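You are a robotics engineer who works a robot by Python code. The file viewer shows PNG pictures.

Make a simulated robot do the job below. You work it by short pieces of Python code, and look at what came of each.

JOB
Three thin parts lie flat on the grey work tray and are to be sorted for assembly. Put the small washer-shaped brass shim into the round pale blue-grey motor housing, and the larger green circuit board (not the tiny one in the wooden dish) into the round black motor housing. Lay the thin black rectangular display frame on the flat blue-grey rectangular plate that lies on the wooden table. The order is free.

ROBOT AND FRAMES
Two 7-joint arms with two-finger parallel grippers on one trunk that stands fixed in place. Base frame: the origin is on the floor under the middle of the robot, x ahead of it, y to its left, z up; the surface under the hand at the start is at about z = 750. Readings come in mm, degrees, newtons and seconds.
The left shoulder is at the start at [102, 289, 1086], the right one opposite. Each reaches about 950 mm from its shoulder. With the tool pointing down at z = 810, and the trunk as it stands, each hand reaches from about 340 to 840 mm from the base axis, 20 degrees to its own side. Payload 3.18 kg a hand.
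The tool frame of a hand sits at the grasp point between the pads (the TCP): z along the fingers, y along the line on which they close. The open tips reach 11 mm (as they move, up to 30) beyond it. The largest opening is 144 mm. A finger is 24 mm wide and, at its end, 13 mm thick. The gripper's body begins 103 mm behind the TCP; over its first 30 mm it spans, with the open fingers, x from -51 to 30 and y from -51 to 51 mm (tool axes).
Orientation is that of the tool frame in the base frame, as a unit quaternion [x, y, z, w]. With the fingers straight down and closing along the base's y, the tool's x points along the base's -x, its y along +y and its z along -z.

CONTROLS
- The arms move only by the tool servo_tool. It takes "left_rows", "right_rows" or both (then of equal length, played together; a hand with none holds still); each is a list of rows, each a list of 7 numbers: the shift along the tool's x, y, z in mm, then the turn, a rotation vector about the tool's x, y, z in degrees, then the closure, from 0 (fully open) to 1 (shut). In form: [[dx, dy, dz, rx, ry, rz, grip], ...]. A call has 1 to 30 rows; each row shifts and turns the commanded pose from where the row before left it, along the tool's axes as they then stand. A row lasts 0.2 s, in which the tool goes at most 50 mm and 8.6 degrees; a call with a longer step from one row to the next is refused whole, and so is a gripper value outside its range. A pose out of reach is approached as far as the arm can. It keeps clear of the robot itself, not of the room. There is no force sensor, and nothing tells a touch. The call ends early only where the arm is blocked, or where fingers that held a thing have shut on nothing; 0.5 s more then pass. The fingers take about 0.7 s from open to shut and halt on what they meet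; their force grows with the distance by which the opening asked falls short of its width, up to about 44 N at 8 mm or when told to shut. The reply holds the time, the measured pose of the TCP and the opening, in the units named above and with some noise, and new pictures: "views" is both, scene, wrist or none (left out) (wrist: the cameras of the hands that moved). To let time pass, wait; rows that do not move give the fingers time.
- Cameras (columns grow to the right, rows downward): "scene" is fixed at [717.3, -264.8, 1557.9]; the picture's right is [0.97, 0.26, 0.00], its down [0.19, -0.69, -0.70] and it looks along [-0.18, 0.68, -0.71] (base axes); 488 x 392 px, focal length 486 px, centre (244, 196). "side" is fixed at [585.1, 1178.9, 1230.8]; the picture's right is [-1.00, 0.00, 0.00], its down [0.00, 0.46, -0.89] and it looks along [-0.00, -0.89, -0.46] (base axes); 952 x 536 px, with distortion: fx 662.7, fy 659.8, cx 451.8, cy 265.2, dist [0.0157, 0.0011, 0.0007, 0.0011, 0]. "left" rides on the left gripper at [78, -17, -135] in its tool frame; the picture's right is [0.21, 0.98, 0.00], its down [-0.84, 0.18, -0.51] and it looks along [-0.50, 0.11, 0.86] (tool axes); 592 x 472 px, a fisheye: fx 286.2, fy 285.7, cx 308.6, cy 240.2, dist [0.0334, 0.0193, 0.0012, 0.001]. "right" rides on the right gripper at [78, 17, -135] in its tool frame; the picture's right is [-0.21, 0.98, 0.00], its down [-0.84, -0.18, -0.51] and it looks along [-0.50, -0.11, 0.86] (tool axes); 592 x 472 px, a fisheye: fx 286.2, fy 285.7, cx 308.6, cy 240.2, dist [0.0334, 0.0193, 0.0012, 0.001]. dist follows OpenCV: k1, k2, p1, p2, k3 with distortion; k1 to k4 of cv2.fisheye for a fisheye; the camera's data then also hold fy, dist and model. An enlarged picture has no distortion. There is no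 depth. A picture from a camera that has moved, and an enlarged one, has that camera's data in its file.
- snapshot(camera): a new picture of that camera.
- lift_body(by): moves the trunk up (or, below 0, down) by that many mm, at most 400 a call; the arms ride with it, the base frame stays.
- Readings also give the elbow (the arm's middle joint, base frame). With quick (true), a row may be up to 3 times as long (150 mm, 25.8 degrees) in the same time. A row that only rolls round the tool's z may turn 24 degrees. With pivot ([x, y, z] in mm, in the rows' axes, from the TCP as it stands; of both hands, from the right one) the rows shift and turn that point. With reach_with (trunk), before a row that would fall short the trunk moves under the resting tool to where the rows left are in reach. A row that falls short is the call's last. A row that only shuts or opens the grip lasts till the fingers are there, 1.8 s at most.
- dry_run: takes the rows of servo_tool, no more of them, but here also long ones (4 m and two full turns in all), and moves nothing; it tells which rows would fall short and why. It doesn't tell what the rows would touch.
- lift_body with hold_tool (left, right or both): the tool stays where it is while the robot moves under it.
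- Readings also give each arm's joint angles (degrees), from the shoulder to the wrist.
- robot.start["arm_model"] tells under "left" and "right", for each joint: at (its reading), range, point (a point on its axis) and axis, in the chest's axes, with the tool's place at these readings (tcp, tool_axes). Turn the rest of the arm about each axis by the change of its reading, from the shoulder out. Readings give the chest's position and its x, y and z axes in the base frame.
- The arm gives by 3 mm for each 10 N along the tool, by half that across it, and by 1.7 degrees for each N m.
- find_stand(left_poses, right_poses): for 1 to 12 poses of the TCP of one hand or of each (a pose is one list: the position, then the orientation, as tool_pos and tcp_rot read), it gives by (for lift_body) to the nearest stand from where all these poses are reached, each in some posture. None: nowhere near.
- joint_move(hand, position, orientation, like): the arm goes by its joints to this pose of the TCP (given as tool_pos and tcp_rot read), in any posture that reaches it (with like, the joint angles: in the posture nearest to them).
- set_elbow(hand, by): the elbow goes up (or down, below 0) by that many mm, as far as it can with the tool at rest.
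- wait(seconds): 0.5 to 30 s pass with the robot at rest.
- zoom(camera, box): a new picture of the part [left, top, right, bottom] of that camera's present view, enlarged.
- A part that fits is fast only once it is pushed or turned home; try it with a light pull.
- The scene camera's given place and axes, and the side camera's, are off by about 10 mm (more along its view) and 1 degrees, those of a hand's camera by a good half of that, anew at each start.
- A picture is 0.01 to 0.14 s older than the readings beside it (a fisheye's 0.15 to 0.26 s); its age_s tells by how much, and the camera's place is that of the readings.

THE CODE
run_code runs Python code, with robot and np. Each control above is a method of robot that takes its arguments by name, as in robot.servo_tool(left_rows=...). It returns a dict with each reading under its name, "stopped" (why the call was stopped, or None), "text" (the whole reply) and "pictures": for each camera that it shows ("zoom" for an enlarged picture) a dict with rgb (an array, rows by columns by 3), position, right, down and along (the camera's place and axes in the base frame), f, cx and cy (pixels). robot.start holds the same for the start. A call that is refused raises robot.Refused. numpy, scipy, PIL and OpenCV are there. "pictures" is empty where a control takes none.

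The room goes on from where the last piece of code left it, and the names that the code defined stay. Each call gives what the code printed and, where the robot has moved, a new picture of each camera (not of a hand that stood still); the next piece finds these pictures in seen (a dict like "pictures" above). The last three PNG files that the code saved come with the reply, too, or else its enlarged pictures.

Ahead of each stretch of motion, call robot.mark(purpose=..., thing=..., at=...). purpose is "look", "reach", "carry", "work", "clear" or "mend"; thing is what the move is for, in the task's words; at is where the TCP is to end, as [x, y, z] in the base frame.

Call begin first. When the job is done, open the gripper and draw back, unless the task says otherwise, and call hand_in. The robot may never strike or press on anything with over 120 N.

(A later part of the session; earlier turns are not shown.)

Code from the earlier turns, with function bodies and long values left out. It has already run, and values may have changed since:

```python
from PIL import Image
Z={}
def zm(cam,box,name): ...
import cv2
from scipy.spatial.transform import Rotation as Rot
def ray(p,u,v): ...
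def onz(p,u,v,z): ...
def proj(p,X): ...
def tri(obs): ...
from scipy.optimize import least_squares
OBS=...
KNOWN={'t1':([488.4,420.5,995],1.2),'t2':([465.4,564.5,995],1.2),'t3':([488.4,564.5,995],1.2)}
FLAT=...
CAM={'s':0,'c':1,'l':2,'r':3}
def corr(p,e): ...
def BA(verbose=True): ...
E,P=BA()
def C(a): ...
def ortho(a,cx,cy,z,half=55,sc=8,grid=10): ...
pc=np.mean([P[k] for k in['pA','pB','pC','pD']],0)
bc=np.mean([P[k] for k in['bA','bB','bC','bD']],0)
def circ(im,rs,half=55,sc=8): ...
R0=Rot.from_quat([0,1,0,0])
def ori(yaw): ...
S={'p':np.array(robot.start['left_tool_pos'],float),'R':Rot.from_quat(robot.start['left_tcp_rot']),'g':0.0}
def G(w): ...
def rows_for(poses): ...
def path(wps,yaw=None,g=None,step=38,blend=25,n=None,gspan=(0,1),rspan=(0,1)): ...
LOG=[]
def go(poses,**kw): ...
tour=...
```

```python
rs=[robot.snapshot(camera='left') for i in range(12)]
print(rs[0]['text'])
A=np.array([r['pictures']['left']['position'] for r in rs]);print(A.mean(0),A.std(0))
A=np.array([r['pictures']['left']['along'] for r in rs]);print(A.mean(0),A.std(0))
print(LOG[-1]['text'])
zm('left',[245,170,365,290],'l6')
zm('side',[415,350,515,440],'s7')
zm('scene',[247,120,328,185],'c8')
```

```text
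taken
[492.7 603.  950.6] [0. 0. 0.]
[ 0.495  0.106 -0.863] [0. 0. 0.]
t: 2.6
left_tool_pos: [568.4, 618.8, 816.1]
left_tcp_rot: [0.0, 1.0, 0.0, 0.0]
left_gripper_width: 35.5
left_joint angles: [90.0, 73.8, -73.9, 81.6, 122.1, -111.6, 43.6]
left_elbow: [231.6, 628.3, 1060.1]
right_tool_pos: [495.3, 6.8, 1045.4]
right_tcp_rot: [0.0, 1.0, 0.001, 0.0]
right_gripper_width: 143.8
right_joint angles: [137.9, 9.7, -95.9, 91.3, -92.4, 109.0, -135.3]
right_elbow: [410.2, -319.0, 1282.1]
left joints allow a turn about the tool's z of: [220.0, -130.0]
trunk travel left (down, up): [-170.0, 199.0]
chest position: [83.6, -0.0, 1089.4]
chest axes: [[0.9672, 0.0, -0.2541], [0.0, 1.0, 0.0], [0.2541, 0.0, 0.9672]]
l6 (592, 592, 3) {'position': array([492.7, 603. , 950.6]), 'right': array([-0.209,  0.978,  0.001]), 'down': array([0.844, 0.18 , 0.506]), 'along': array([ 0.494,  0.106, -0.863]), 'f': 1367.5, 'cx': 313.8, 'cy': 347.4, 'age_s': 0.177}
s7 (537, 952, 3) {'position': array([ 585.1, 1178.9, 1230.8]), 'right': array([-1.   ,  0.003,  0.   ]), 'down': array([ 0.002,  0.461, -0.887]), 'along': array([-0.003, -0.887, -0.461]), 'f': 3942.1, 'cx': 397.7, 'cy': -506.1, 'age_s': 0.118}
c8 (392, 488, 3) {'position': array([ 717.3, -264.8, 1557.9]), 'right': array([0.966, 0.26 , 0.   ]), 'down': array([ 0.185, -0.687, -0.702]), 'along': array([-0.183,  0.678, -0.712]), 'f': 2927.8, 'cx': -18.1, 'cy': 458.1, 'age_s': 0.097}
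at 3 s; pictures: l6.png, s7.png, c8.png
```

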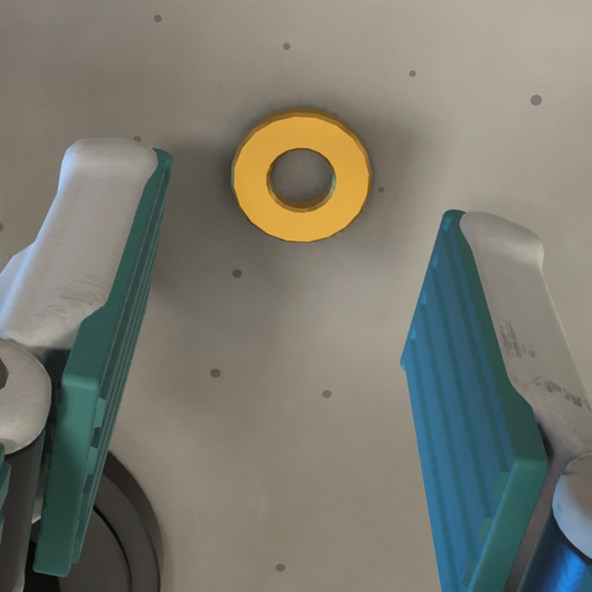

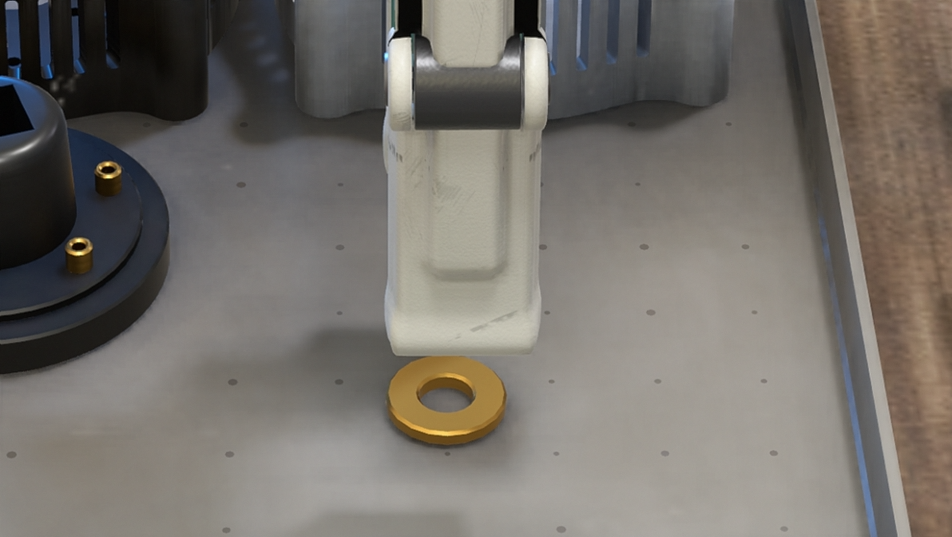

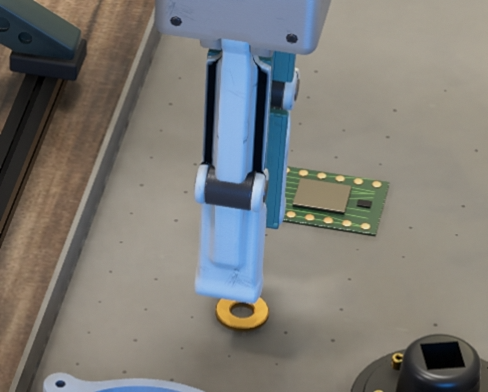

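```python
zm('left',[350,195,440,285],'l7')
zm('left',[55,90,210,245],'l8')
```

```text
l7 (592, 592, 3) {'position': array([492.7, 603. , 950.6]), 'right': array([-0.209,  0.978,  0.001]), 'down': array([0.844, 0.18 , 0.506]), 'along': array([ 0.494,  0.106, -0.863]), 'f': 1701.0, 'cx': -247.9, 'cy': 297.4, 'age_s': 0.177}
l8 (592, 592, 3) {'position': array([492.7, 603. , 950.6]), 'right': array([-0.209,  0.978,  0.001]), 'down': array([0.844, 0.18 , 0.506]), 'along': array([ 0.494,  0.106, -0.863]), 'f': 640.7, 'cx': 820.5, 'cy': 532.2, 'age_s': 0.177}
at 3 s; pictures: l7.png, l8.png
```

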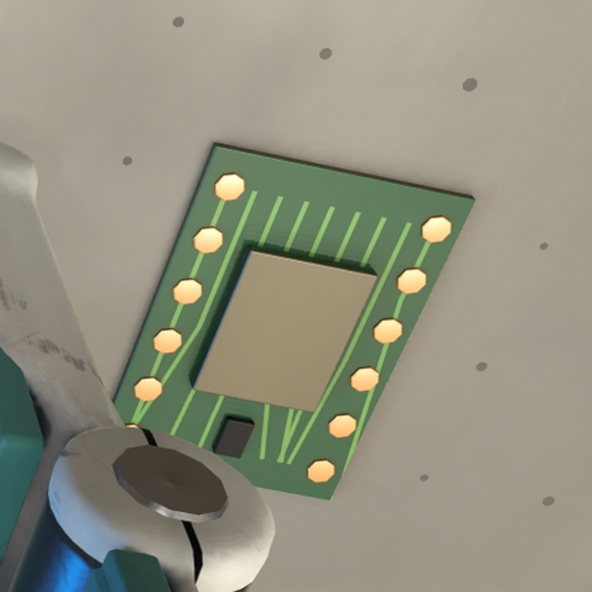

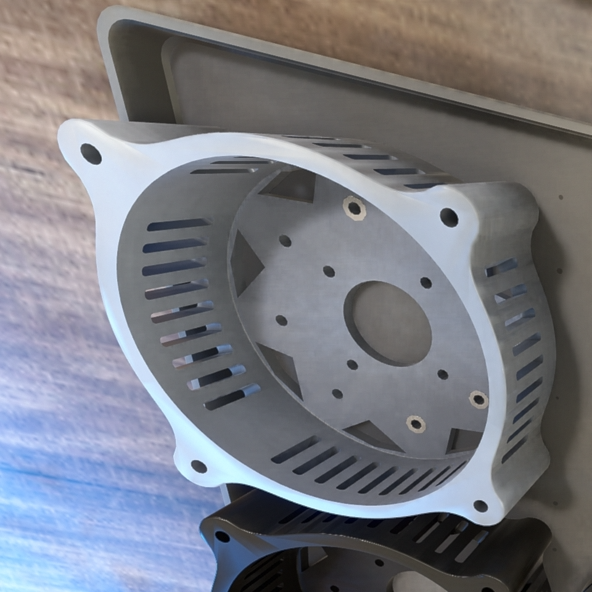

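```python
OBS['shim'].append(('l6',301,179.5))
OBS['g1'].append(('l7',215.5,146));OBS['g2'].append(('l7',475.5,199.5));OBS['g3'].append(('l7',331,500.5))
OBS['pA'].append(('l8',91,153.5));OBS['pB'].append(('l8',449.5,217.5));OBS['pC'].append(('l8',481,506.5));OBS['pD'].append(('l8',199.5,466.5));OBS['bA'].append(('l8',221.5,536))
OBS['u3']=[('l6',401,365),('c8',279,228.5)]
OBS['d1']=[('l6',381.5,189.5),('l2',190,220),('s2',530.5,166.5),('s7',447,453.5)]
OBS['d2']=[('l6',536,100),('l2',289.5,168),('s2',633.5,235),('s7',561,529)]
OBS['d3']=[('l6',237,273.5),('l2',94,270),('s2',433,102),('s7',339,381.5)]
OBS['d4']=[('l6',215.5,373),('l2',71,332),('s2',336.5,102),('s7',232.5,382)]
OBS['d5']=[('l7',325.5,53.5),('l2',432.5,197.5),('s2',643,382)]
OBS['d6']=[('l7',470,84.5),('l2',503,212),('s2',648,462)]
FLAT.append(['d1','d2','d3','d4','d5','d6'])
E,P=BA()
def onx(p,u,v,val,k=0):
    o,d=ray(p,u,v); return o+d*(val-o[k])/d[k]
print(onx(C('l6'),444,210,568.4-11.7),onx(C('l6'),173,150,568.4-11.7),onx(C('l6'),401,365,568.4+11.7))
print(onx(C('l6'),543,235,568.4-11.7),onx(C('l6'),67,143,568.4-11.7))
print(onx(C('s7'),463,355.5,618.8+17.75+12,1))
```

```text
cost 28.899332064978996 156
[[ -0.088   1.846  -3.917  -0.037   0.304  -0.071]
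 [ -7.507   5.003 -10.167   0.66   -0.573   0.611]
 [  0.704  -4.421  -2.631   0.255   0.453  -0.389]
 [ -0.27    2.26   -0.108  -0.142   0.086   0.213]]
pA [521.2 446.8 786.8] [0.8 0.9 0.8] [('s5', [0.2, 0.1]), ('c4', [-0.5, 0.3]), ('l4', [0.8, -0.6]), ('l8', [-0.4, 0.7])]
pB [517.2 522.5 786.7] [0.7 0.9 0.8] [('s5', [0.2, -0.2]), ('c4', [0.2, -0.0]), ('l4', [0.8, -0.4]), ('l8', [-0.4, 0.4])]
pC [592.9 526.6 786.8] [0.8 0.9 0.8] [('s5', [0.1, 0.2]), ('c4', [0.3, 0.2]), ('l4', [0.0, 0.1]), ('l8', [-0.1, -0.2])]
pD [597.  450.8 786.8] [0.8 0.9 0.8] [('s5', [0.4, 0.5]), ('c4', [0.2, 0.4]), ('l4', [0.3, -0.1]), ('l8', [-0.3, 0.4])]
bA [619.9 451.7 786.9] [0.8 0.9 0.8] [('s5', [0.5, -0.6]), ('c4', [-0.2, 0.4]), ('l4', [0.1, -0.6]), ('l8', [0.4, 0.9])]
bB [623.7 527.7 786.9] [0.8 0.9 0.8] [('s5', [0.1, -0.3]), ('c4', [0.4, 0.5]), ('l4', [0.7, -0.2])]
bC [699.7 523.7 786.9] [0.8 1.  0.8] [('s5', [-0.5, 0.0]), ('c4', [-0.3, 0.3]), ('l4', [0.3, -0.7])]
bD [695.6 447.9 786.9] [0.9 1.  0.9] [('s5', [-0.2, 0.1]), ('c4', [-0.7, -0.1]), ('l4', [-0.2, 0.5])]
shim [570.4 620.  752.4] [0.7 0.8 0.9] [('s2', [-0.1, -0.4]), ('c5', [-0.0, 0.6]), ('l2', [0.2, -0.6]), ('l6', [0.4, 0.2])]
g1 [565.5 682.4 750.7] [0.8 0.9 0.9] [('s2', [-0.1, -0.3]), ('c5', [-0.1, 0.0]), ('l2', [-0.1, 0.9]), ('l7', [0.3, -0.4])]
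g2 [565.4 718.6 750.7] [0.8 0.9 0.9] [('s2', [-0.1, -0.1]), ('c5', [-0.2, -0.3]), ('l2', [-0.2, 1.2]), ('l7', [0.1, -0.6])]
g3 [615.6 718.8 750.8] [0.8 0.9 0.9] [('s2', [-0.3, 0.4]), ('c5', [0.1, -0.0]), ('l7', [-0.3, -0.7])]
g4 [615.7 682.5 750.7] [0.8 0.9 0.9] [('s2', [-0.1, 0.1]), ('c5', [-0.9, -0.1]), ('l2', [-0.3, 1.0])]
f1 [713.1 564.7 758.9] [0.8 0.9 0.9] [('s3', [1.1, 0.2]), ('c6', [1.9, 0.3]), ('l3', [0.0, -0.1])]
f2 [691.9 595.7 758.9] [0.8 0.9 0.9] [('s3', [-0.0, 0.2]), ('c6', [-0.1, -0.8]), ('l3', [-1.0, -0.0])]
f3 [754.8 638.1 758.9] [0.8 1.  0.9] [('s3', [-0.4, 0.5]), ('c6', [-1.2, -0.4]), ('l3', [-1.5, 0.3])]
f4 [776.  607.5 758.9] [0.8 1.  0.9] [('s3', [0.2, -0.2]), ('c6', [0.0, 0.2]), ('l3', [0.6, 0.9])]
q1 [417.2 138.4 758.2] [1.2 1.1 1.1] [('s4', [1.3, -0.6]), ('l5', [-0.3, 0.4]), ('r1', [-0.3, 0.6]), ('c2', [0.4, -0.7])]
q2 [479.1 188.9 758.2] [1.1 1.  1. ] [('s4', [-0.4, -0.3]), ('l5', [-1.3, -0.7]), ('r1', [1.6, 0.4]), ('c2', [0.2, -0.0])]
q3 [541.9 111.8 758.2] [1.2 1.1 1.1] [('s4', [-0.7, -2.6]), ('l5', [-0.0, 0.4]), ('r1', [0.5, -0.4]), ('c2', [-0.4, -0.8])]
q4 [480.3  61.5 758.3] [1.3 1.1 1.1] [('s4', [-0.8, 0.5]), ('l5', [-0.0, -0.1]), ('r1', [-0.2, -0.7]), ('c2', [-0.1, 0.0])]
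spot [481.5 120.4 758.5] [1.2 1.1 1.1] [('s4', [0.0, 2.9]), ('l5', [1.7, -0.5]), ('r1', [-1.6, 0.1]), ('c2', [-0.3, 1.3])]
t1 [488.6 420.5 995. ] [0.8 1.2 0.9] [('s6', [0.0, -0.0])]
t2 [465.1 564.9 994.9] [0.7 0.8 0.8] [('c3', [0.1, -0.2]), ('l2', [-0.1, -0.0])]
t3 [489.1 564.5 995.2] [0.7 0.8 0.8] [('c3', [-0.1, -0.0]), ('l2', [0.0, -0.1])]
u3 [581.4 636.9 784.7] [0.8 0.9 1. ] [('l6', [-0.3, -0.7]), ('c8', [1.2, -0.9])]
d1 [570.5 633.1 749.5] [0.7 0.8 0.8] [('l6', [-0.1, 0.2]), ('l2', [0.1, -0.2]), ('s2', [-0.1, 0.3]), ('s7', [0.2, -0.2])]
d2 [550.9 652.7 749.5] [0.7 0.8 0.8] [('l6', [0.2, -0.0]), ('l2', [-0.1, -0.1]), ('s2', [-0.3, -0.0]), ('s7', [0.2, -0.1])]
d3 [590.2 613.5 749.5] [0.7 0.8 0.9] [('l6', [-0.0, -0.3]), ('l2', [0.2, -0.2]), ('s2', [-0.3, 0.0]), ('s7', [-0.1, -0.0])]
d4 [609.8 613.5 749.5] [0.8 0.9 0.9] [('l6', [-0.2, -0.1]), ('l2', [0.2, -0.1]), ('s2', [0.1, 0.3]), ('s7', [-0.2, -0.2])]
d5 [550.8 691.9 749.5] [0.8 0.9 0.9] [('l7', [0.3, -0.1]), ('l2', [-0.3, -0.1]), ('s2', [-0.1, -0.1])]
d6 [550.8 711.6 749.5] [0.8 0.9 0.9] [('l7', [0.3, 0.1]), ('l2', [-0.3, 0.0]), ('s2', [0.0, -0.2])]
[556.7   636.404 785.563] [556.7   600.074 784.136] [580.1   636.476 787.167]
[556.7   649.811 787.118] [556.7   586.98  788.853]
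[568.438 648.55  784.848]
at 3 s; pictures: none, as the robot has not moved
```

```python
robot.mark(purpose='reach',thing='brass shim',at=[566.7,620,780.8])
r=go(path([[564.8,620.3,779.7]],n=5))
zm('left',[245,190,365,310],'l9')
zm('side',[420,375,500,445],'s8')
zm('scene',[247,130,328,195],'c9')
```

```text
stopped None t 4.0 cmd [564.8 620.3 779.7] meas [565.2, 619.9, 783.7] rot err [0.   0.   0.11] w 35.5 J [86.0, 73.8, -74.1, 81.4, 118.6, -105.6, 40.4] elbow [227.7, 627.2, 1054.4]
l9 (592, 592, 3) {'position': array([488.8, 603. , 918.3]), 'right': array([-0.21 ,  0.978, -0.001]), 'down': array([0.842, 0.182, 0.508]), 'along': array([ 0.496,  0.106, -0.862]), 'f': 1368.9, 'cx': 314.2, 'cy': 246.3, 'age_s': 0.186}
s8 (537, 952, 3) {'position': array([ 585.1, 1178.9, 1230.8]), 'right': array([-1.   ,  0.003,  0.   ]), 'down': array([ 0.002,  0.461, -0.887]), 'along': array([-0.003, -0.887, -0.461]), 'f': 5075.2, 'cx': 413.4, 'cy': -844.0, 'age_s': 0.127}
c9 (392, 488, 3) {'position': array([ 717.3, -264.8, 1557.9]), 'right': array([0.966, 0.26 , 0.   ]), 'down': array([ 0.185, -0.687, -0.702]), 'along': array([-0.183,  0.678, -0.712]), 'f': 2927.8, 'cx': -18.1, 'cy': 397.8, 'age_s': 0.107}
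at 4 s; pictures: scene, left, side, l9.png, s8.png, c9.png
```

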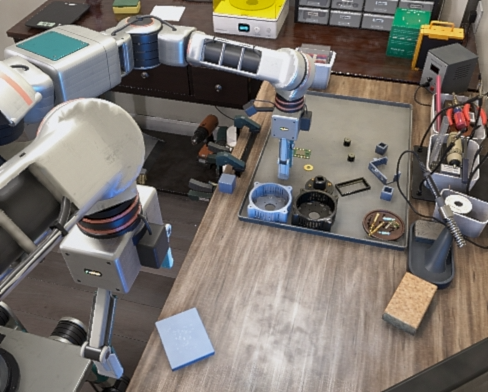

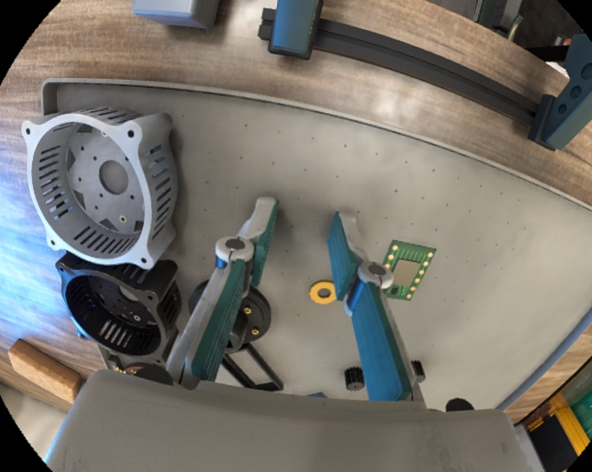

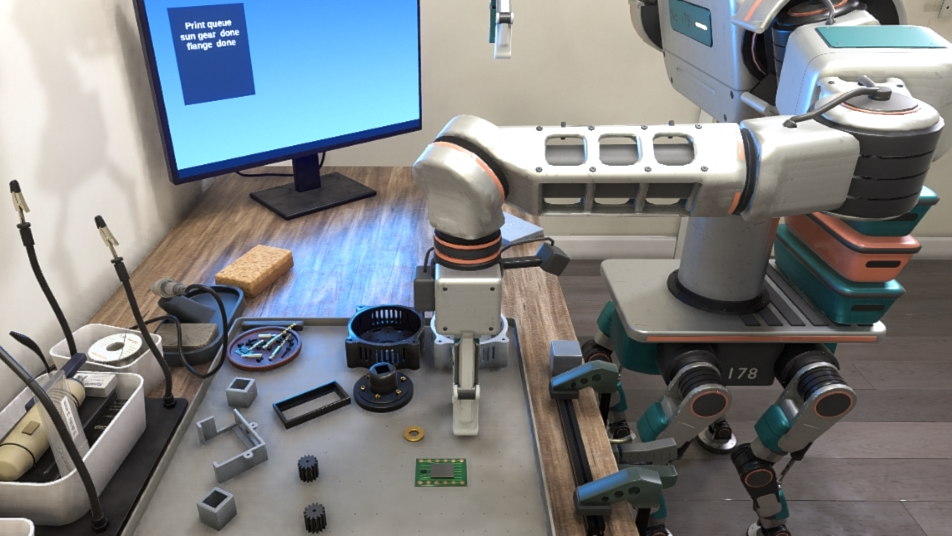

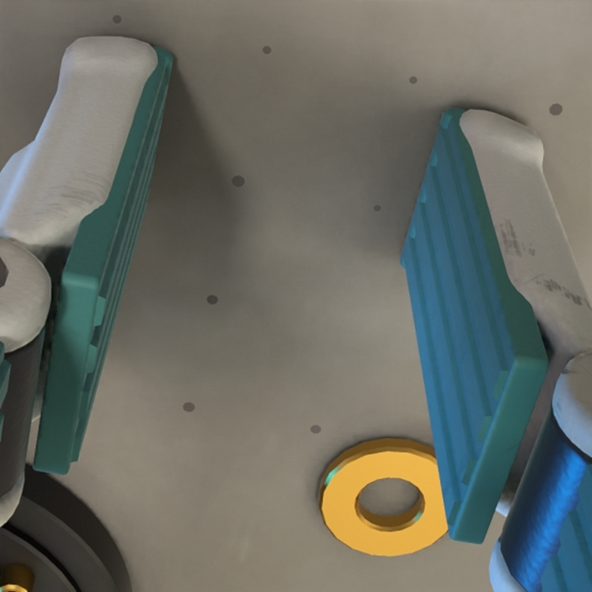

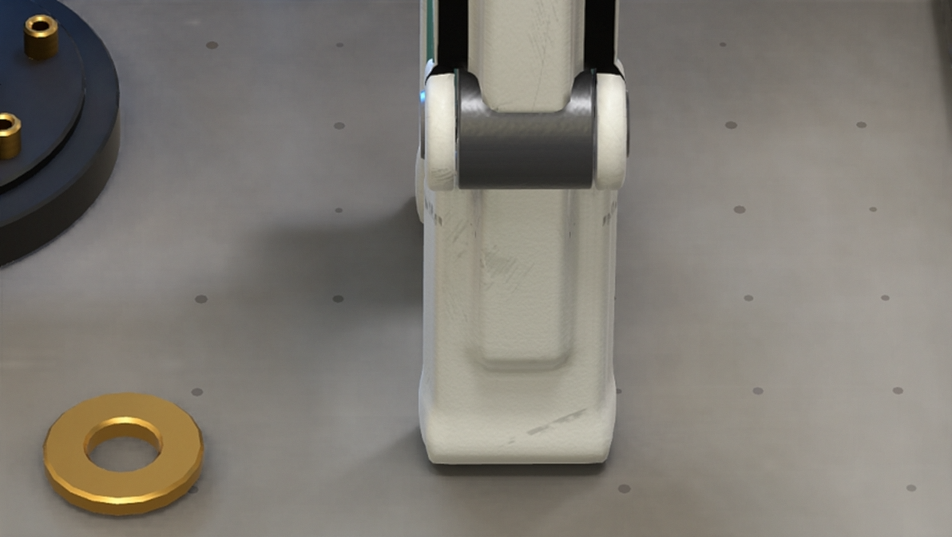

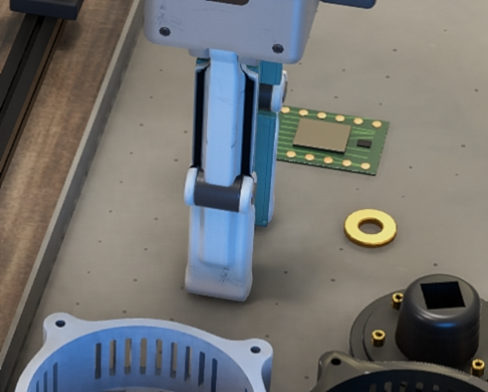

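```python
print(LOG[-1]['text'])
OBS['shim2']=[('l9',389,504),('s8',123.5,445.5),('c9',370.5,225.5)]
OBS['d1'].append(('l9',377,208.5));OBS['d2']+= [('l9',556,109.5),('s8',624.5,488.5)];OBS['d3']+=[('l9',212,299.5),('s8',338,299)];OBS['d4']+=[('l9',188.5,407),('s8',201,299)]
OBS['v3']=[('l9',401,263),('c9',269,226)]
E,P=BA()
print(onx(C('s8'),518,464,619.9+17.75+12,1))
zm('left',[315,195,375,255],'l10')
zm('left',[240,185,300,245],'l11')
zm('side',[380,395,500,495],'s9')
```

```text
t: 4.0
left_tool_pos: [565.2, 619.9, 783.7]
left_tcp_rot: [-0.001, 1.0, 0.0, 0.0]
left_gripper_width: 35.5
left_joint angles: [86.0, 73.8, -74.1, 81.4, 118.6, -105.6, 40.4]
left_elbow: [227.7, 627.2, 1054.4]
right_tool_pos: [493.7, 7.2, 1046.6]
right_tcp_rot: [0.0, 1.0, 0.001, 0.0]
right_gripper_width: 144.2
right_joint angles: [137.8, 9.7, -95.9, 91.3, -92.4, 109.0, -135.3]
right_elbow: [410.2, -319.0, 1282.1]
left joints allow a turn about the tool's z of: [210.0, -130.0]
trunk travel left (down, up): [-170.0, 199.0]
chest position: [82.3, 0.4, 1091.0]
chest axes: [[0.9675, 0.0001, -0.2527], [0.0, 1.0, 0.0005], [0.2527, -0.0004, 0.9675]]
cost 111.57517579929495 174
[[  5.151   1.659  -3.771   0.002  -0.146  -0.114]
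 [ -2.733   2.314 -11.859   0.503  -0.771   0.174]
 [  1.282  -5.245  -2.44   -0.02    0.383  -0.871]
 [ -0.624   5.187   0.584  -0.354   0.194   0.017]]
pA [522.6 446.8 787.3] [0.8 0.9 0.8] [('s5', [0.7, 1.6]), ('c4', [-0.1, -0.5]), ('l4', [1.4, -0.6]), ('l8', [-1.6, 1.3])]
pB [518.  522.5 787.3] [0.7 0.9 0.8] [('s5', [1.0, 1.2]), ('c4', [0.6, -0.9]), ('l4', [1.6, -0.1]), ('l8', [-1.9, 0.9])]
pC [593.7 526.9 787.4] [0.8 0.9 0.8] [('s5', [0.5, 1.7]), ('c4', [0.4, -0.1]), ('l4', [0.2, -0.0]), ('l8', [-1.2, 0.4])]
pD [598.4 451.1 787.4] [0.8 0.9 0.8] [('s5', [0.5, 1.8]), ('c4', [0.4, 0.4]), ('l4', [0.2, -0.4]), ('l8', [-0.9, 0.8])]
bA [621.2 452.3 787.9] [0.8 0.9 0.8] [('s5', [0.7, 0.0]), ('c4', [-0.2, -0.2]), ('l4', [0.3, -0.6]), ('l8', [-0.4, 1.5])]
bB [624.5 528.1 788. ] [0.8 0.9 0.8] [('s5', [0.3, -0.4]), ('c4', [0.5, 0.1]), ('l4', [0.4, 0.1])]
bC [700.6 524.6 788. ] [0.8 0.9 0.8] [('s5', [-0.5, 0.4]), ('c4', [-0.4, 0.4]), ('l4', [-0.1, -1.0])]
bD [697.1 448.8 788. ] [0.9 1.  0.8] [('s5', [-0.5, 0.6]), ('c4', [-0.7, 0.0]), ('l4', [-0.5, -0.0])]
shim [570.6 619.9 753.1] [0.7 0.8 0.9] [('s2', [0.7, 0.5]), ('c5', [0.0, 0.1]), ('l2', [1.2, -0.7]), ('l6', [-1.0, 1.0])]
g1 [565.1 682.  751.3] [0.7 0.9 0.9] [('s2', [0.8, 0.1]), ('c5', [-0.1, -0.1]), ('l2', [0.9, 0.8]), ('l7', [-0.8, 0.6])]
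g2 [564.8 718.  751.2] [0.8 0.9 0.9] [('s2', [0.8, -0.2]), ('c5', [-0.3, -0.2]), ('l2', [0.7, 1.2]), ('l7', [-0.5, 0.7])]
g3 [615.  718.7 751.4] [0.8 0.9 0.9] [('s2', [0.8, 1.1]), ('c5', [-0.1, 0.2]), ('l7', [-1.2, 0.8])]
g4 [615.5 682.3 751.3] [0.8 0.9 0.9] [('s2', [0.1, 0.4]), ('c5', [-0.8, 0.3]), ('l2', [-0.5, 1.1])]
f1 [713.7 565.6 760.2] [0.8 0.9 0.9] [('s3', [1.0, 0.2]), ('c6', [1.8, 0.1]), ('l3', [-0.1, -0.2])]
f2 [692.3 596.4 760.1] [0.8 0.9 0.9] [('s3', [0.0, -0.1]), ('c6', [-0.1, -1.1]), ('l3', [-0.9, 0.3])]
f3 [754.8 639.1 760.2] [0.8 1.  0.9] [('s3', [-0.5, 0.5]), ('c6', [-1.3, -0.3]), ('l3', [-1.5, 0.4])]
f4 [776.3 608.7 760.2] [0.8 1.  0.9] [('s3', [0.0, 0.0]), ('c6', [-0.1, 0.4]), ('l3', [0.4, 0.4])]
q1 [421.  137.1 758.9] [1.1 1.1 1. ] [('s4', [1.5, -1.3]), ('l5', [-0.5, 0.5]), ('r1', [-0.3, 0.7]), ('c2', [0.7, -1.1])]
q2 [482.6 188.  758.9] [1.1 1.  1. ] [('s4', [-0.6, -0.6]), ('l5', [-1.5, -0.7]), ('r1', [1.7, -0.1]), ('c2', [0.5, -0.0])]
q3 [545.9 111.1 758.9] [1.2 1.  1. ] [('s4', [-0.8, -2.6]), ('l5', [0.8, -0.0]), ('r1', [0.6, -0.5]), ('c2', [-0.6, -0.1])]
q4 [484.6  60.3 759.1] [1.2 1.1 1.1] [('s4', [-0.4, -0.0]), ('l5', [0.9, -0.3]), ('r1', [-0.4, -0.2]), ('c2', [-0.3, 0.3])]
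spot [485.4 119.4 759.3] [1.2 1.  1. ] [('s4', [0.2, 2.5]), ('l5', [2.1, -0.6]), ('r1', [-1.6, 0.2]), ('c2', [-0.3, 1.4])]
t1 [489.6 420.2 995.5] [0.8 1.2 0.9] [('s6', [0.3, 0.2])]
t2 [464.5 565.  994.7] [0.7 0.8 0.8] [('c3', [-0.1, -0.0]), ('l2', [-0.1, 0.2])]
t3 [488.5 564.8 995.1] [0.7 0.8 0.8] [('c3', [-0.2, 0.2]), ('l2', [0.0, 0.1])]
u3 [581.2 637.2 784.9] [0.8 0.9 1. ] [('l6', [-0.2, -0.6]), ('c8', [1.1, -0.8])]
d1 [570.8 632.6 750.1] [0.7 0.8 0.8] [('l6', [-4.1, 1.6]), ('l2', [-0.7, 0.1]), ('s2', [-0.5, -0.0]), ('s7', [-0.1, -0.6]), ('l9', [4.4, -2.0])]
d2 [550.9 652.1 750.1] [0.7 0.8 0.8] [('l6', [-3.0, 0.9]), ('l2', [-0.4, -0.0]), ('s2', [-0.2, -0.3]), ('s7', [0.3, -0.4]), ('l9', [3.6, -0.8]), ('s8', [-0.4, -0.4])]
d3 [590.6 613.1 750.2] [0.7 0.8 0.8] [('l6', [-4.3, 1.1]), ('l2', [-0.9, 0.1]), ('s2', [-0.7, -0.2]), ('s7', [-0.6, -0.3]), ('l9', [5.4, -3.4]), ('s8', [-0.9, -0.7])]
d4 [610.3 613.3 750.3] [0.7 0.8 0.8] [('l6', [-4.3, 1.5]), ('l2', [-0.9, 0.2]), ('s2', [-0.5, 0.0]), ('s7', [-0.7, -0.5]), ('l9', [5.2, -4.4]), ('s8', [-1.2, -0.3])]
d5 [550.4 691.4 750.1] [0.8 0.9 0.8] [('l7', [-0.5, 0.9]), ('l2', [0.7, -0.1]), ('s2', [0.8, -0.1])]
d6 [550.3 711.  750.1] [0.8 0.9 0.8] [('l7', [-0.2, 1.1]), ('l2', [0.7, 0.1]), ('s2', [0.9, -0.5])]
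shim2 [619.8 646.8 753.3] [0.8 0.9 0.9] [('l9', [2.6, -3.1]), ('s8', [-2.4, -2.6]), ('c9', [0.6, 0.8])]
v3 [578.2 637.3 751.8] [0.8 0.9 1. ] [('l9', [0.2, 0.4]), ('c9', [-0.8, 0.6])]
[565.38  649.65  752.132]
l10 (592, 592, 3) {'position': array([488.8, 603. , 918.3]), 'right': array([-0.21 ,  0.978, -0.001]), 'down': array([0.842, 0.182, 0.508]), 'along': array([ 0.496,  0.106, -0.862]), 'f': 2208.4, 'cx': 8.7, 'cy': 416.7, 'age_s': 0.186}
l11 (592, 592, 3) {'position': array([488.8, 603. , 918.3]), 'right': array([-0.21 ,  0.978, -0.001]), 'down': array([0.842, 0.182, 0.508]), 'along': array([ 0.496,  0.106, -0.862]), 'f': 2208.4, 'cx': 601.2, 'cy': 496.6, 'age_s': 0.186}
s9 (537, 952, 3) {'position': array([ 585.1, 1178.9, 1230.8]), 'right': array([-1.   ,  0.003,  0.   ]), 'down': array([ 0.002,  0.461, -0.887]), 'along': array([-0.003, -0.887, -0.461]), 'f': 3555.1, 'cx': 539.3, 'cy': -698.4, 'age_s': 0.127}
at 4 s; pictures: l10.png, l11.png, s9.png
```

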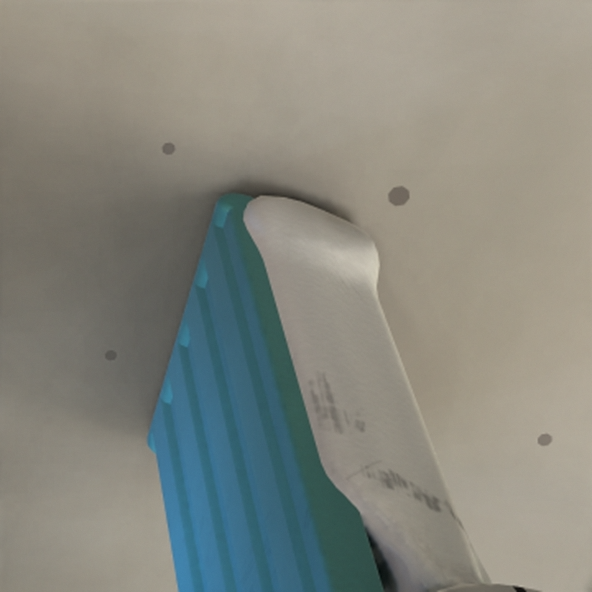

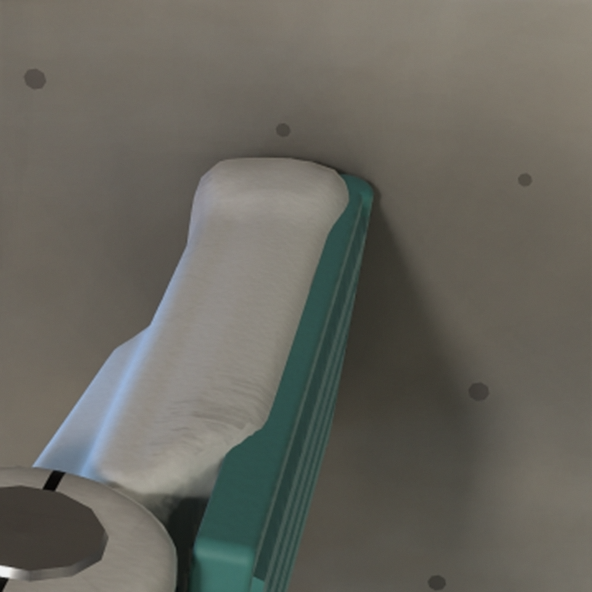

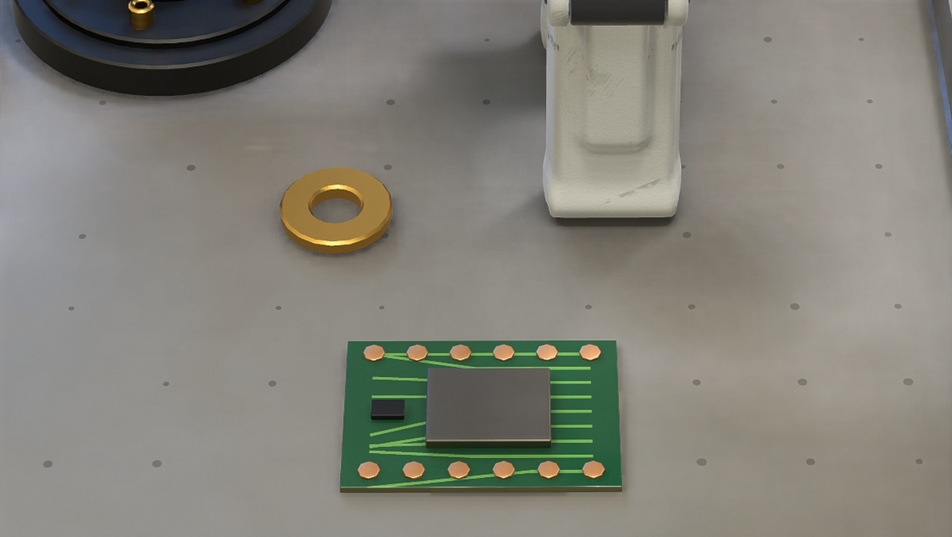

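```python
ST={'l1':0,'l2':0,'l3':0,'l4':0,'l5':0,'l6':1,'l7':1,'l8':1,'l9':2,'l10':2,'l11':2}
SIG={0:(.5,.15),1:(.5,.15),2:(1.,.4)}
def cam(a,E,F):
    p=corr(Z[a],E[CAM[a[0]]])
    return corr(p,F[ST[a]]) if a in ST and ST[a]<len(F) else p
def BA(show=None):
    names=list(OBS);ns=len(SIG);o=24+6*ns
    X0=[np.array(KNOWN[n][0],float) if n in KNOWN else tri([(Z[a],u,v) for a,u,v in OBS[n]])[0] for n in names]
    def res(x):
        E=x[:24].reshape(4,6);F=x[24:o].reshape(-1,6);P=dict(zip(names,x[o:].reshape(-1,3)));r=[];Cc={}
        for n in names:
            for a,u,v in OBS[n]:
                if a not in Cc:Cc[a]=cam(a,E,F)
                r+=list((proj(Cc[a],P[n])-[u,v])/(1.5 if n[0] in 'qftuv' or n=='spot' else .6))
            if n in KNOWN:r+=list((P[n]-KNOWN[n][0])/KNOWN[n][1])
        for g in FLAT:
            z=np.array([P[n][2] for n in g]);r+=list((z-z.mean())/0.1)
        for i in range(4):r+=list(E[i]/((1 if i<2 else .55)*np.array([6,6,10,.6,.6,.6])))
        for i in range(ns):r+=list(F[i]/np.repeat(SIG[i],3))
        return np.array(r)
    s=least_squares(res,np.r_[np.zeros(o),np.ravel(X0)])
    E=s.x[:24].reshape(4,6);F=s.x[24:o].reshape(-1,6);P=dict(zip(names,s.x[o:].reshape(-1,3)))
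    print('cost',s.cost,len(s.fun)-len(s.x));print(E);print(F)
    for n in (show or names):print(n,P[n].round(1),[(a,(proj(cam(a,E,F),P[n])-[u,v]).round(1).tolist()) for a,u,v in OBS[n]])
    return E,F,P
E,F,P=BA()
def C(a):return cam(a,E,F)
for a in ['l2','l6','l9']:print(a,C(a)['position'],C(a)['position']-Z[a]['position'],C(a)['along'],C(a)['right'])
```

```text
cost 39.69045933319695 174
[[ 0.018  1.009 -2.177 -0.064  0.316 -0.124]
 [-6.596  4.981 -7.938  0.68  -0.632  0.631]
 [ 0.785 -4.242 -2.362  0.302  0.398 -0.375]
 [ 0.551  2.008  0.289 -0.134  0.116  0.2  ]]
[[ 0.178 -0.248  0.128 -0.043  0.019 -0.005]
 [-0.253  0.165 -0.468  0.073  0.024 -0.078]
 [ 0.375 -0.057  1.282  0.231  0.276  0.042]]
pA [521.1 446.7 787.5] [('s5', [-0.1, -0.0]), ('c4', [-0.3, 0.2]), ('l4', [0.1, -0.2]), ('l8', [0.0, 0.2])]
pB [517.  522.3 787.4] [('s5', [0.0, -0.1]), ('c4', [0.4, -0.2]), ('l4', [0.3, -0.1]), ('l8', [-0.3, -0.0])]
pC [592.5 526.5 787.5] [('s5', [0.1, 0.2]), ('c4', [0.4, -0.2]), ('l4', [-0.1, 0.4]), ('l8', [-0.2, -0.5])]
pD [596.7 450.9 787.4] [('s5', [0.3, 0.3]), ('c4', [0.4, 0.0]), ('l4', [0.0, 0.4]), ('l8', [-0.3, -0.1])]
bA [619.5 451.7 787.5] [('s5', [0.2, -0.4]), ('c4', [-0.0, 0.3]), ('l4', [-0.2, -0.2]), ('l8', [0.5, 0.4])]
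bB [623.3 527.5 787.5] [('s5', [0.2, -0.2]), ('c4', [0.5, 0.4]), ('l4', [0.4, -0.1])]
bC [699.1 523.6 787.5] [('s5', [-0.4, -0.1]), ('c4', [-0.2, 0.1]), ('l4', [0.2, -0.6])]
bD [695.  448.  787.4] [('s5', [-0.1, 0.1]), ('c4', [-0.7, -0.3]), ('l4', [-0.3, 0.6])]
shim [570.1 619.6 753.2] [('s2', [-0.2, -0.3]), ('c5', [0.2, 0.5]), ('l2', [0.2, -0.7]), ('l6', [0.2, 0.2])]
g1 [565.1 681.8 751.4] [('s2', [-0.0, -0.1]), ('c5', [0.0, 0.0]), ('l2', [-0.1, 0.5]), ('l7', [0.1, -0.3])]
g2 [564.9 717.8 751.4] [('s2', [0.1, -0.0]), ('c5', [-0.1, -0.3]), ('l2', [-0.1, 0.8]), ('l7', [-0.0, -0.3])]
g3 [615.1 718.1 751.5] [('s2', [0.2, 0.4]), ('c5', [0.2, -0.1]), ('l7', [-0.3, -0.0])]
g4 [615.1 681.8 751.4] [('s2', [0.1, 0.2]), ('c5', [-0.8, -0.2]), ('l2', [-0.3, 0.7])]
f1 [712.4 564.4 759.5] [('s3', [0.9, 0.3]), ('c6', [2.2, 0.2]), ('l3', [-0.1, -0.0])]
f2 [691.3 595.4 759.5] [('s3', [0.1, 0.5]), ('c6', [0.1, -1.0]), ('l3', [-0.9, -0.1])]
f3 [754.  637.7 759.5] [('s3', [-0.1, 0.6]), ('c6', [-1.0, -0.7]), ('l3', [-1.2, 0.2])]
f4 [775.2 607.1 759.5] [('s3', [0.4, -0.5]), ('c6', [0.3, -0.0]), ('l3', [0.7, 0.9])]
q1 [417.3 139.1 758.9] [('s4', [1.2, -0.3]), ('l5', [-0.6, 0.9]), ('r1', [-0.1, 0.7]), ('c2', [0.4, -0.7])]
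q2 [479.  189.5 758.9] [('s4', [-0.2, -0.3]), ('l5', [-1.7, -0.5]), ('r1', [1.6, 0.4]), ('c2', [-0.0, -0.0])]
q3 [541.7 112.6 758.8] [('s4', [-0.4, -2.9]), ('l5', [0.1, 0.7]), ('r1', [0.8, -0.4]), ('c2', [-0.6, -1.2])]
q4 [480.3  62.3 758.9] [('s4', [-0.6, 0.4]), ('l5', [0.0, 0.3]), ('r1', [-0.3, -0.8]), ('c2', [-0.4, 0.1])]
spot [481.4 121.1 759. ] [('s4', [0.1, 3.3]), ('l5', [1.8, -0.2]), ('r1', [-1.9, 0.1]), ('c2', [-0.5, 1.7])]
t1 [488.6 420.4 995.2] [('s6', [0.1, 0.1])]
t2 [465.1 564.8 994.8] [('c3', [0.0, -0.3]), ('l2', [-0.1, 0.0])]
t3 [489.  564.5 995.2] [('c3', [-0.1, -0.1]), ('l2', [0.0, -0.1])]
u3 [581.1 636.5 785.3] [('l6', [-0.2, -0.6]), ('c8', [1.5, -1.1])]
d1 [570.2 632.6 750.3] [('l6', [-0.2, 0.3]), ('l2', [0.1, -0.3]), ('s2', [-0.1, 0.3]), ('s7', [0.2, -0.2]), ('l9', [0.1, -0.0])]
d2 [550.5 652.2 750.3] [('l6', [0.3, -0.1]), ('l2', [0.0, -0.4]), ('s2', [-0.2, 0.0]), ('s7', [0.4, -0.1]), ('l9', [-0.2, 0.2]), ('s8', [-0.3, 0.0])]
d3 [589.7 613.1 750.3] [('l6', [-0.1, -0.2]), ('l2', [0.3, -0.2]), ('s2', [-0.2, 0.1]), ('s7', [-0.0, 0.0]), ('l9', [0.1, -0.1]), ('s8', [-0.2, -0.2])]
d4 [609.3 613.1 750.3] [('l6', [-0.2, 0.1]), ('l2', [0.4, -0.1]), ('s2', [0.3, 0.3]), ('s7', [0.0, -0.2]), ('l9', [-0.1, -0.0]), ('s8', [-0.2, 0.1])]
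d5 [550.4 691.3 750.3] [('l7', [0.2, 0.1]), ('l2', [-0.3, -0.4]), ('s2', [-0.1, -0.1])]
d6 [550.4 710.9 750.3] [('l7', [0.2, 0.3]), ('l2', [-0.2, -0.4]), ('s2', [0.1, -0.2])]
shim2 [618.9 646.6 753.1] [('l9', [0.1, -0.1]), ('s8', [-0.1, -0.1]), ('c9', [-0.0, 0.1])]
v3 [577.5 637.9 751.1] [('l9', [0.1, 0.3]), ('c9', [-0.8, 0.6])]
l2 [ 395.704  475.994 1141.05 ] [-5.096 -0.106 -0.35 ] [ 0.49   0.113 -0.864] [-0.218  0.976  0.003]
l6 [487.754 602.486 950.979] [-4.946 -0.514  0.379] [ 0.487  0.112 -0.866] [-0.219  0.976  0.003]
l9 [484.388 603.245 917.045] [-4.412  0.245 -1.255] [ 0.486  0.115 -0.866] [-0.221  0.975  0.006]
at 4 s; pictures: none, as the robot has not moved
```

```python
robot.mark(purpose='mend',thing='brass shim',at=[615.5,646.7,781])
r=go(path([[566,621,802],[615,646.8,802],[615,646.8,780.9]],blend=14,n=8))
zm('left',[245,190,365,310],'l12')
zm('side',[380,385,460,455],'s10')
zm('scene',[267,130,348,195],'c10')
print(r['chest position'],r['chest axes'],r['right_tool_pos'])
```

```text
stopped None t 5.8 cmd [615.  646.8 780.9] meas [616.0, 648.1, 782.7] rot err [0.   0.   0.11] w 35.5 J [87.9, 64.4, -71.9, 63.3, 117.2, -108.7, 32.8] elbow [283.7, 602.3, 1042.1]
l12 (592, 592, 3) {'position': array([540.5, 629.9, 918.1]), 'right': array([-0.209,  0.978,  0.   ]), 'down': array([0.844, 0.18 , 0.505]), 'along': array([ 0.494,  0.106, -0.863]), 'f': 1368.9, 'cx': 314.2, 'cy': 246.3, 'age_s': 0.168}
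s10 (537, 952, 3) {'position': array([ 585.1, 1178.9, 1230.8]), 'right': array([-1.   ,  0.003,  0.   ]), 'down': array([ 0.002,  0.461, -0.887]), 'along': array([-0.003, -0.887, -0.461]), 'f': 5075.2, 'cx': 719.4, 'cy': -920.6, 'age_s': 0.11}
c10 (392, 488, 3) {'position': array([ 717.3, -264.8, 1557.9]), 'right': array([0.966, 0.26 , 0.   ]), 'down': array([ 0.185, -0.687, -0.702]), 'along': array([-0.183,  0.678, -0.712]), 'f': 2927.8, 'cx': -138.6, 'cy': 397.8, 'age_s': 0.122}
[83.6, 0.4, 1090.3] [[0.9673, 0.0, -0.2537], [0.0, 1.0, 0.0002], [0.2537, -0.0002, 0.9673]] [494.2, 7.4, 1046.4]
at 6 s; pictures: scene, left, side, l12.png, s10.png, c10.png
```

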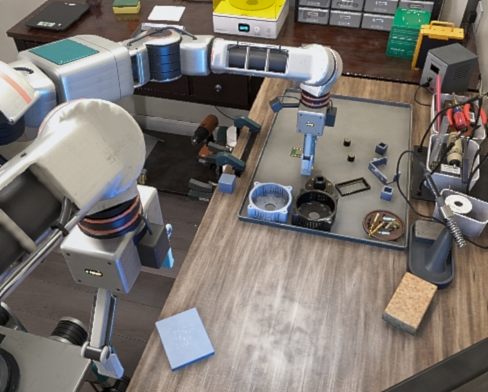

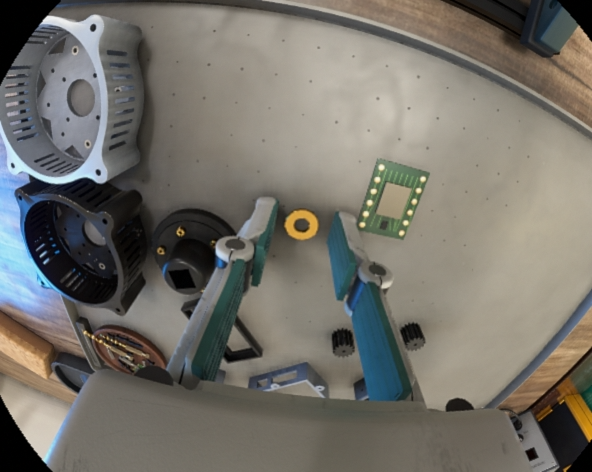

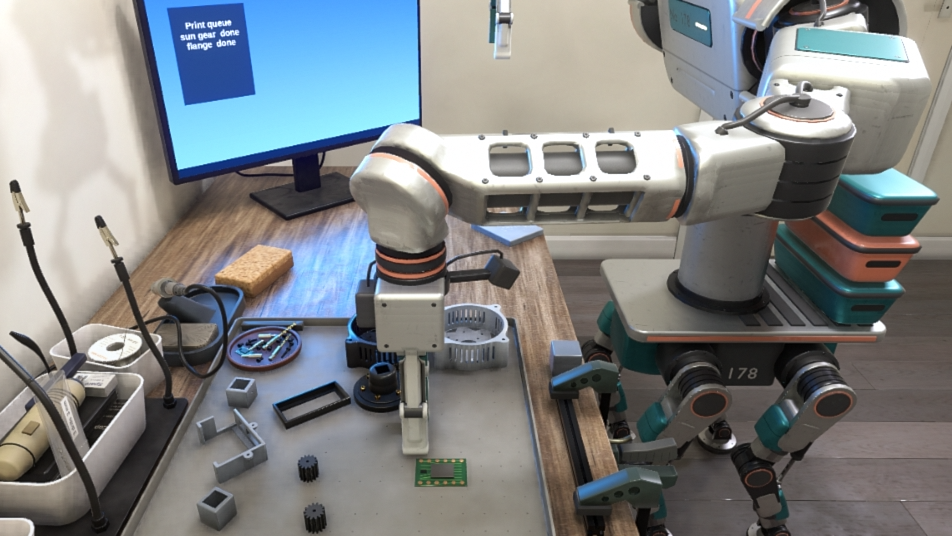

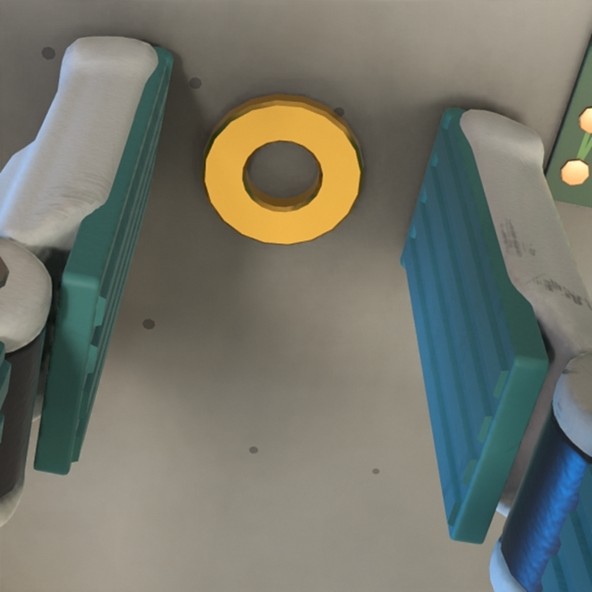

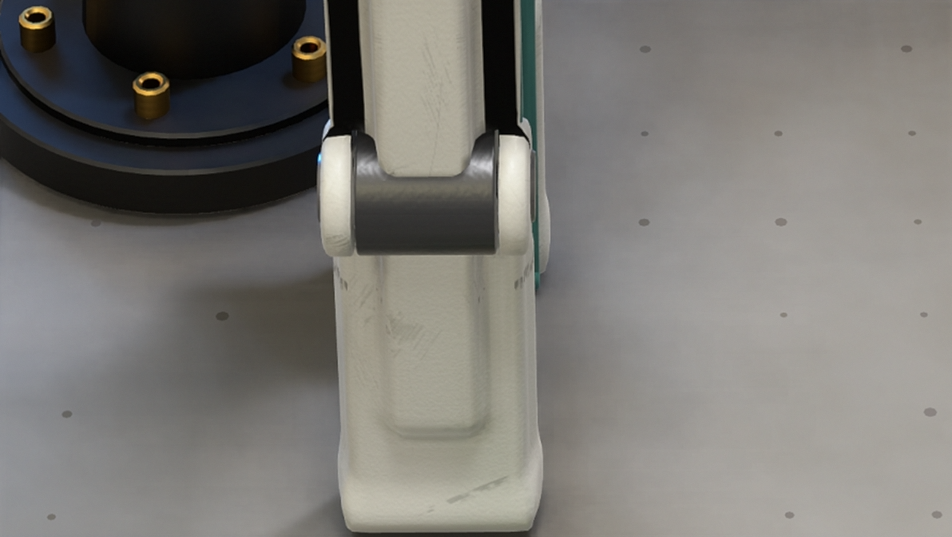

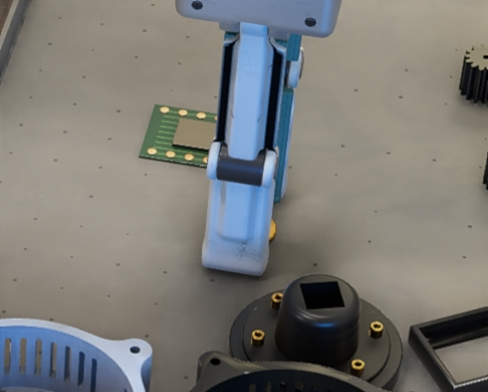

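```python
def ch(r):print('chest',r['chest position'],r['chest axes'][2])
robot.mark(purpose='reach',thing='brass shim',at=[615.5,646.7,781.3])
p=S['p']+[0,0,.4]
r=go([(p,S['R'],G(28)),(p,S['R'],G(21)),(p,S['R'],G(13))]);ch(r)
zm('left',[245,190,365,310],'l13')
```

```text
stopped None t 7.1 cmd [615.  646.8 781.3] meas [615.8, 648.0, 782.3] rot err [ 0.   -0.11  0.11] w 19.3 J [88.8, 64.5, -74.0, 63.3, 117.4, -107.4, 32.2] elbow [280.7, 603.4, 1046.3]
chest [82.4, 1.5, 1092.3] [0.25, 0.0, 0.9682]
l13 (592, 592, 3) {'position': array([538.3, 629.7, 917. ]), 'right': array([-0.209,  0.978, -0.001]), 'down': array([0.841, 0.18 , 0.51 ]), 'along': array([ 0.499,  0.106, -0.86 ]), 'f': 1368.9, 'cx': 314.2, 'cy': 246.3, 'age_s': 0.168}
at 7 s; pictures: scene, left, side, l13.png
```

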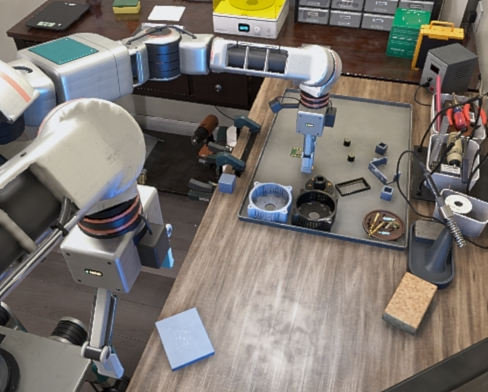

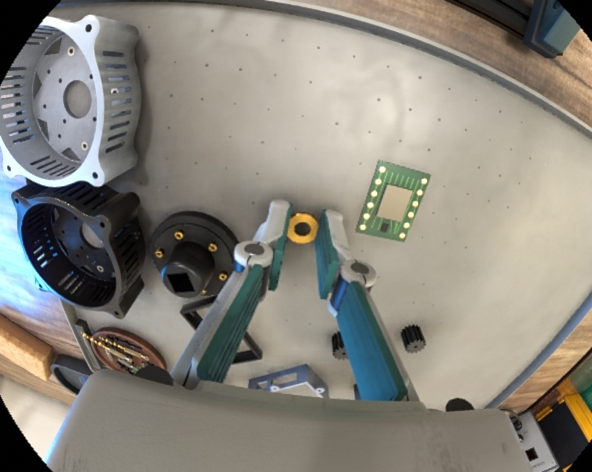

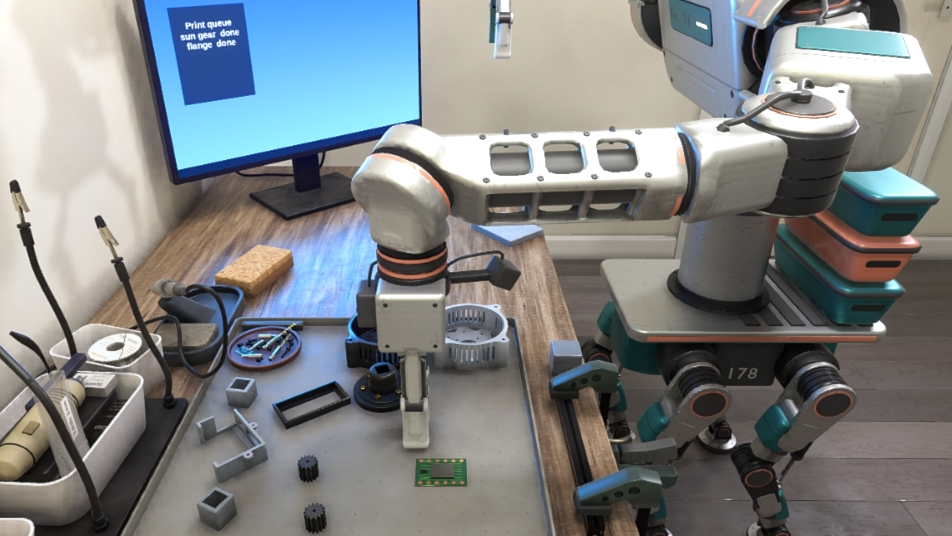

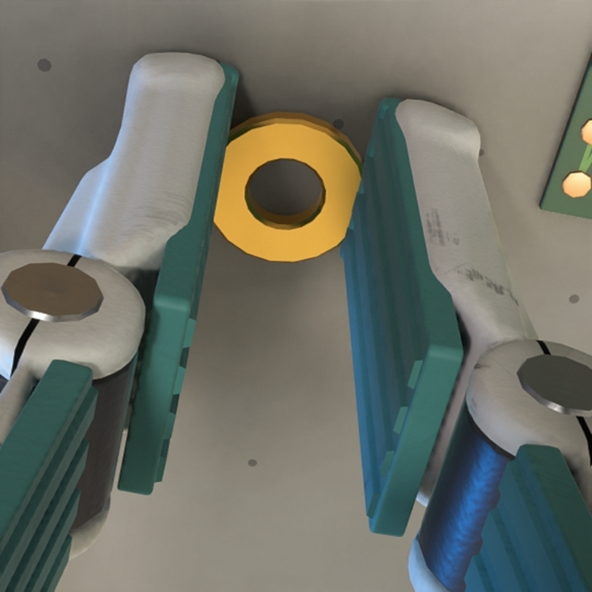

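```python
pc=np.mean([P[k] for k in['pA','pB','pC','pD']],0);bc=np.mean([P[k] for k in['bA','bB','bC','bD']],0)
print(pc,bc,tri([(C('l4'),397,152),(C('c4'),134.5,173.5),(C('l8'),479,399.5)]))
robot.mark(purpose='carry',thing='brass shim',at=[572,486.6,787])
r=go(path([[615,646.8,850],[571,486.6,850],[571,486.6,828]],blend=30,n=12));ch(r)
zm('left',[220,130,390,300],'l14')
zm('side',[410,280,530,380],'s11')
zm('scene',[237,160,318,230],'c11')
```

```text
[556.818 486.603 787.448] [659.213 487.689 787.469] (array([557.2, 515.5, 760.7]), [8.0, 6.3, 13.4])
stopped None t 9.9 cmd [571.  486.6 828. ] meas [571.0, 487.1, 828.4] rot err [0.   0.   0.11] w 19.3 J [93.1, 68.7, -76.6, 97.3, 123.9, -114.1, 65.8] elbow [259.8, 616.7, 1063.4]
chest [82.6, 1.5, 1092.3] [0.2502, 0.0, 0.9682]
l14 (592, 592, 3) {'position': array([496.1, 471. , 963.2]), 'right': array([-0.211,  0.978,  0.001]), 'down': array([0.842, 0.181, 0.508]), 'along': array([ 0.496,  0.107, -0.862]), 'f': 926.6, 'cx': 309.1, 'cy': 387.3, 'age_s': 0.166}
s11 (537, 952, 3) {'position': array([ 585.1, 1178.9, 1230.8]), 'right': array([-1.   ,  0.003,  0.   ]), 'down': array([ 0.002,  0.461, -0.887]), 'along': array([-0.003, -0.887, -0.461]), 'f': 3543.3, 'cx': 378.6, 'cy': -79.3, 'age_s': 0.107}
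c11 (392, 488, 3) {'position': array([ 717.3, -264.8, 1557.9]), 'right': array([0.966, 0.26 , 0.   ]), 'down': array([ 0.185, -0.687, -0.702]), 'along': array([-0.183,  0.678, -0.712]), 'f': 2721.4, 'cx': 56.4, 'cy': 201.6, 'age_s': 0.12}
at 10 s; pictures: scene, left, side, l14.png, s11.png, c11.png
```

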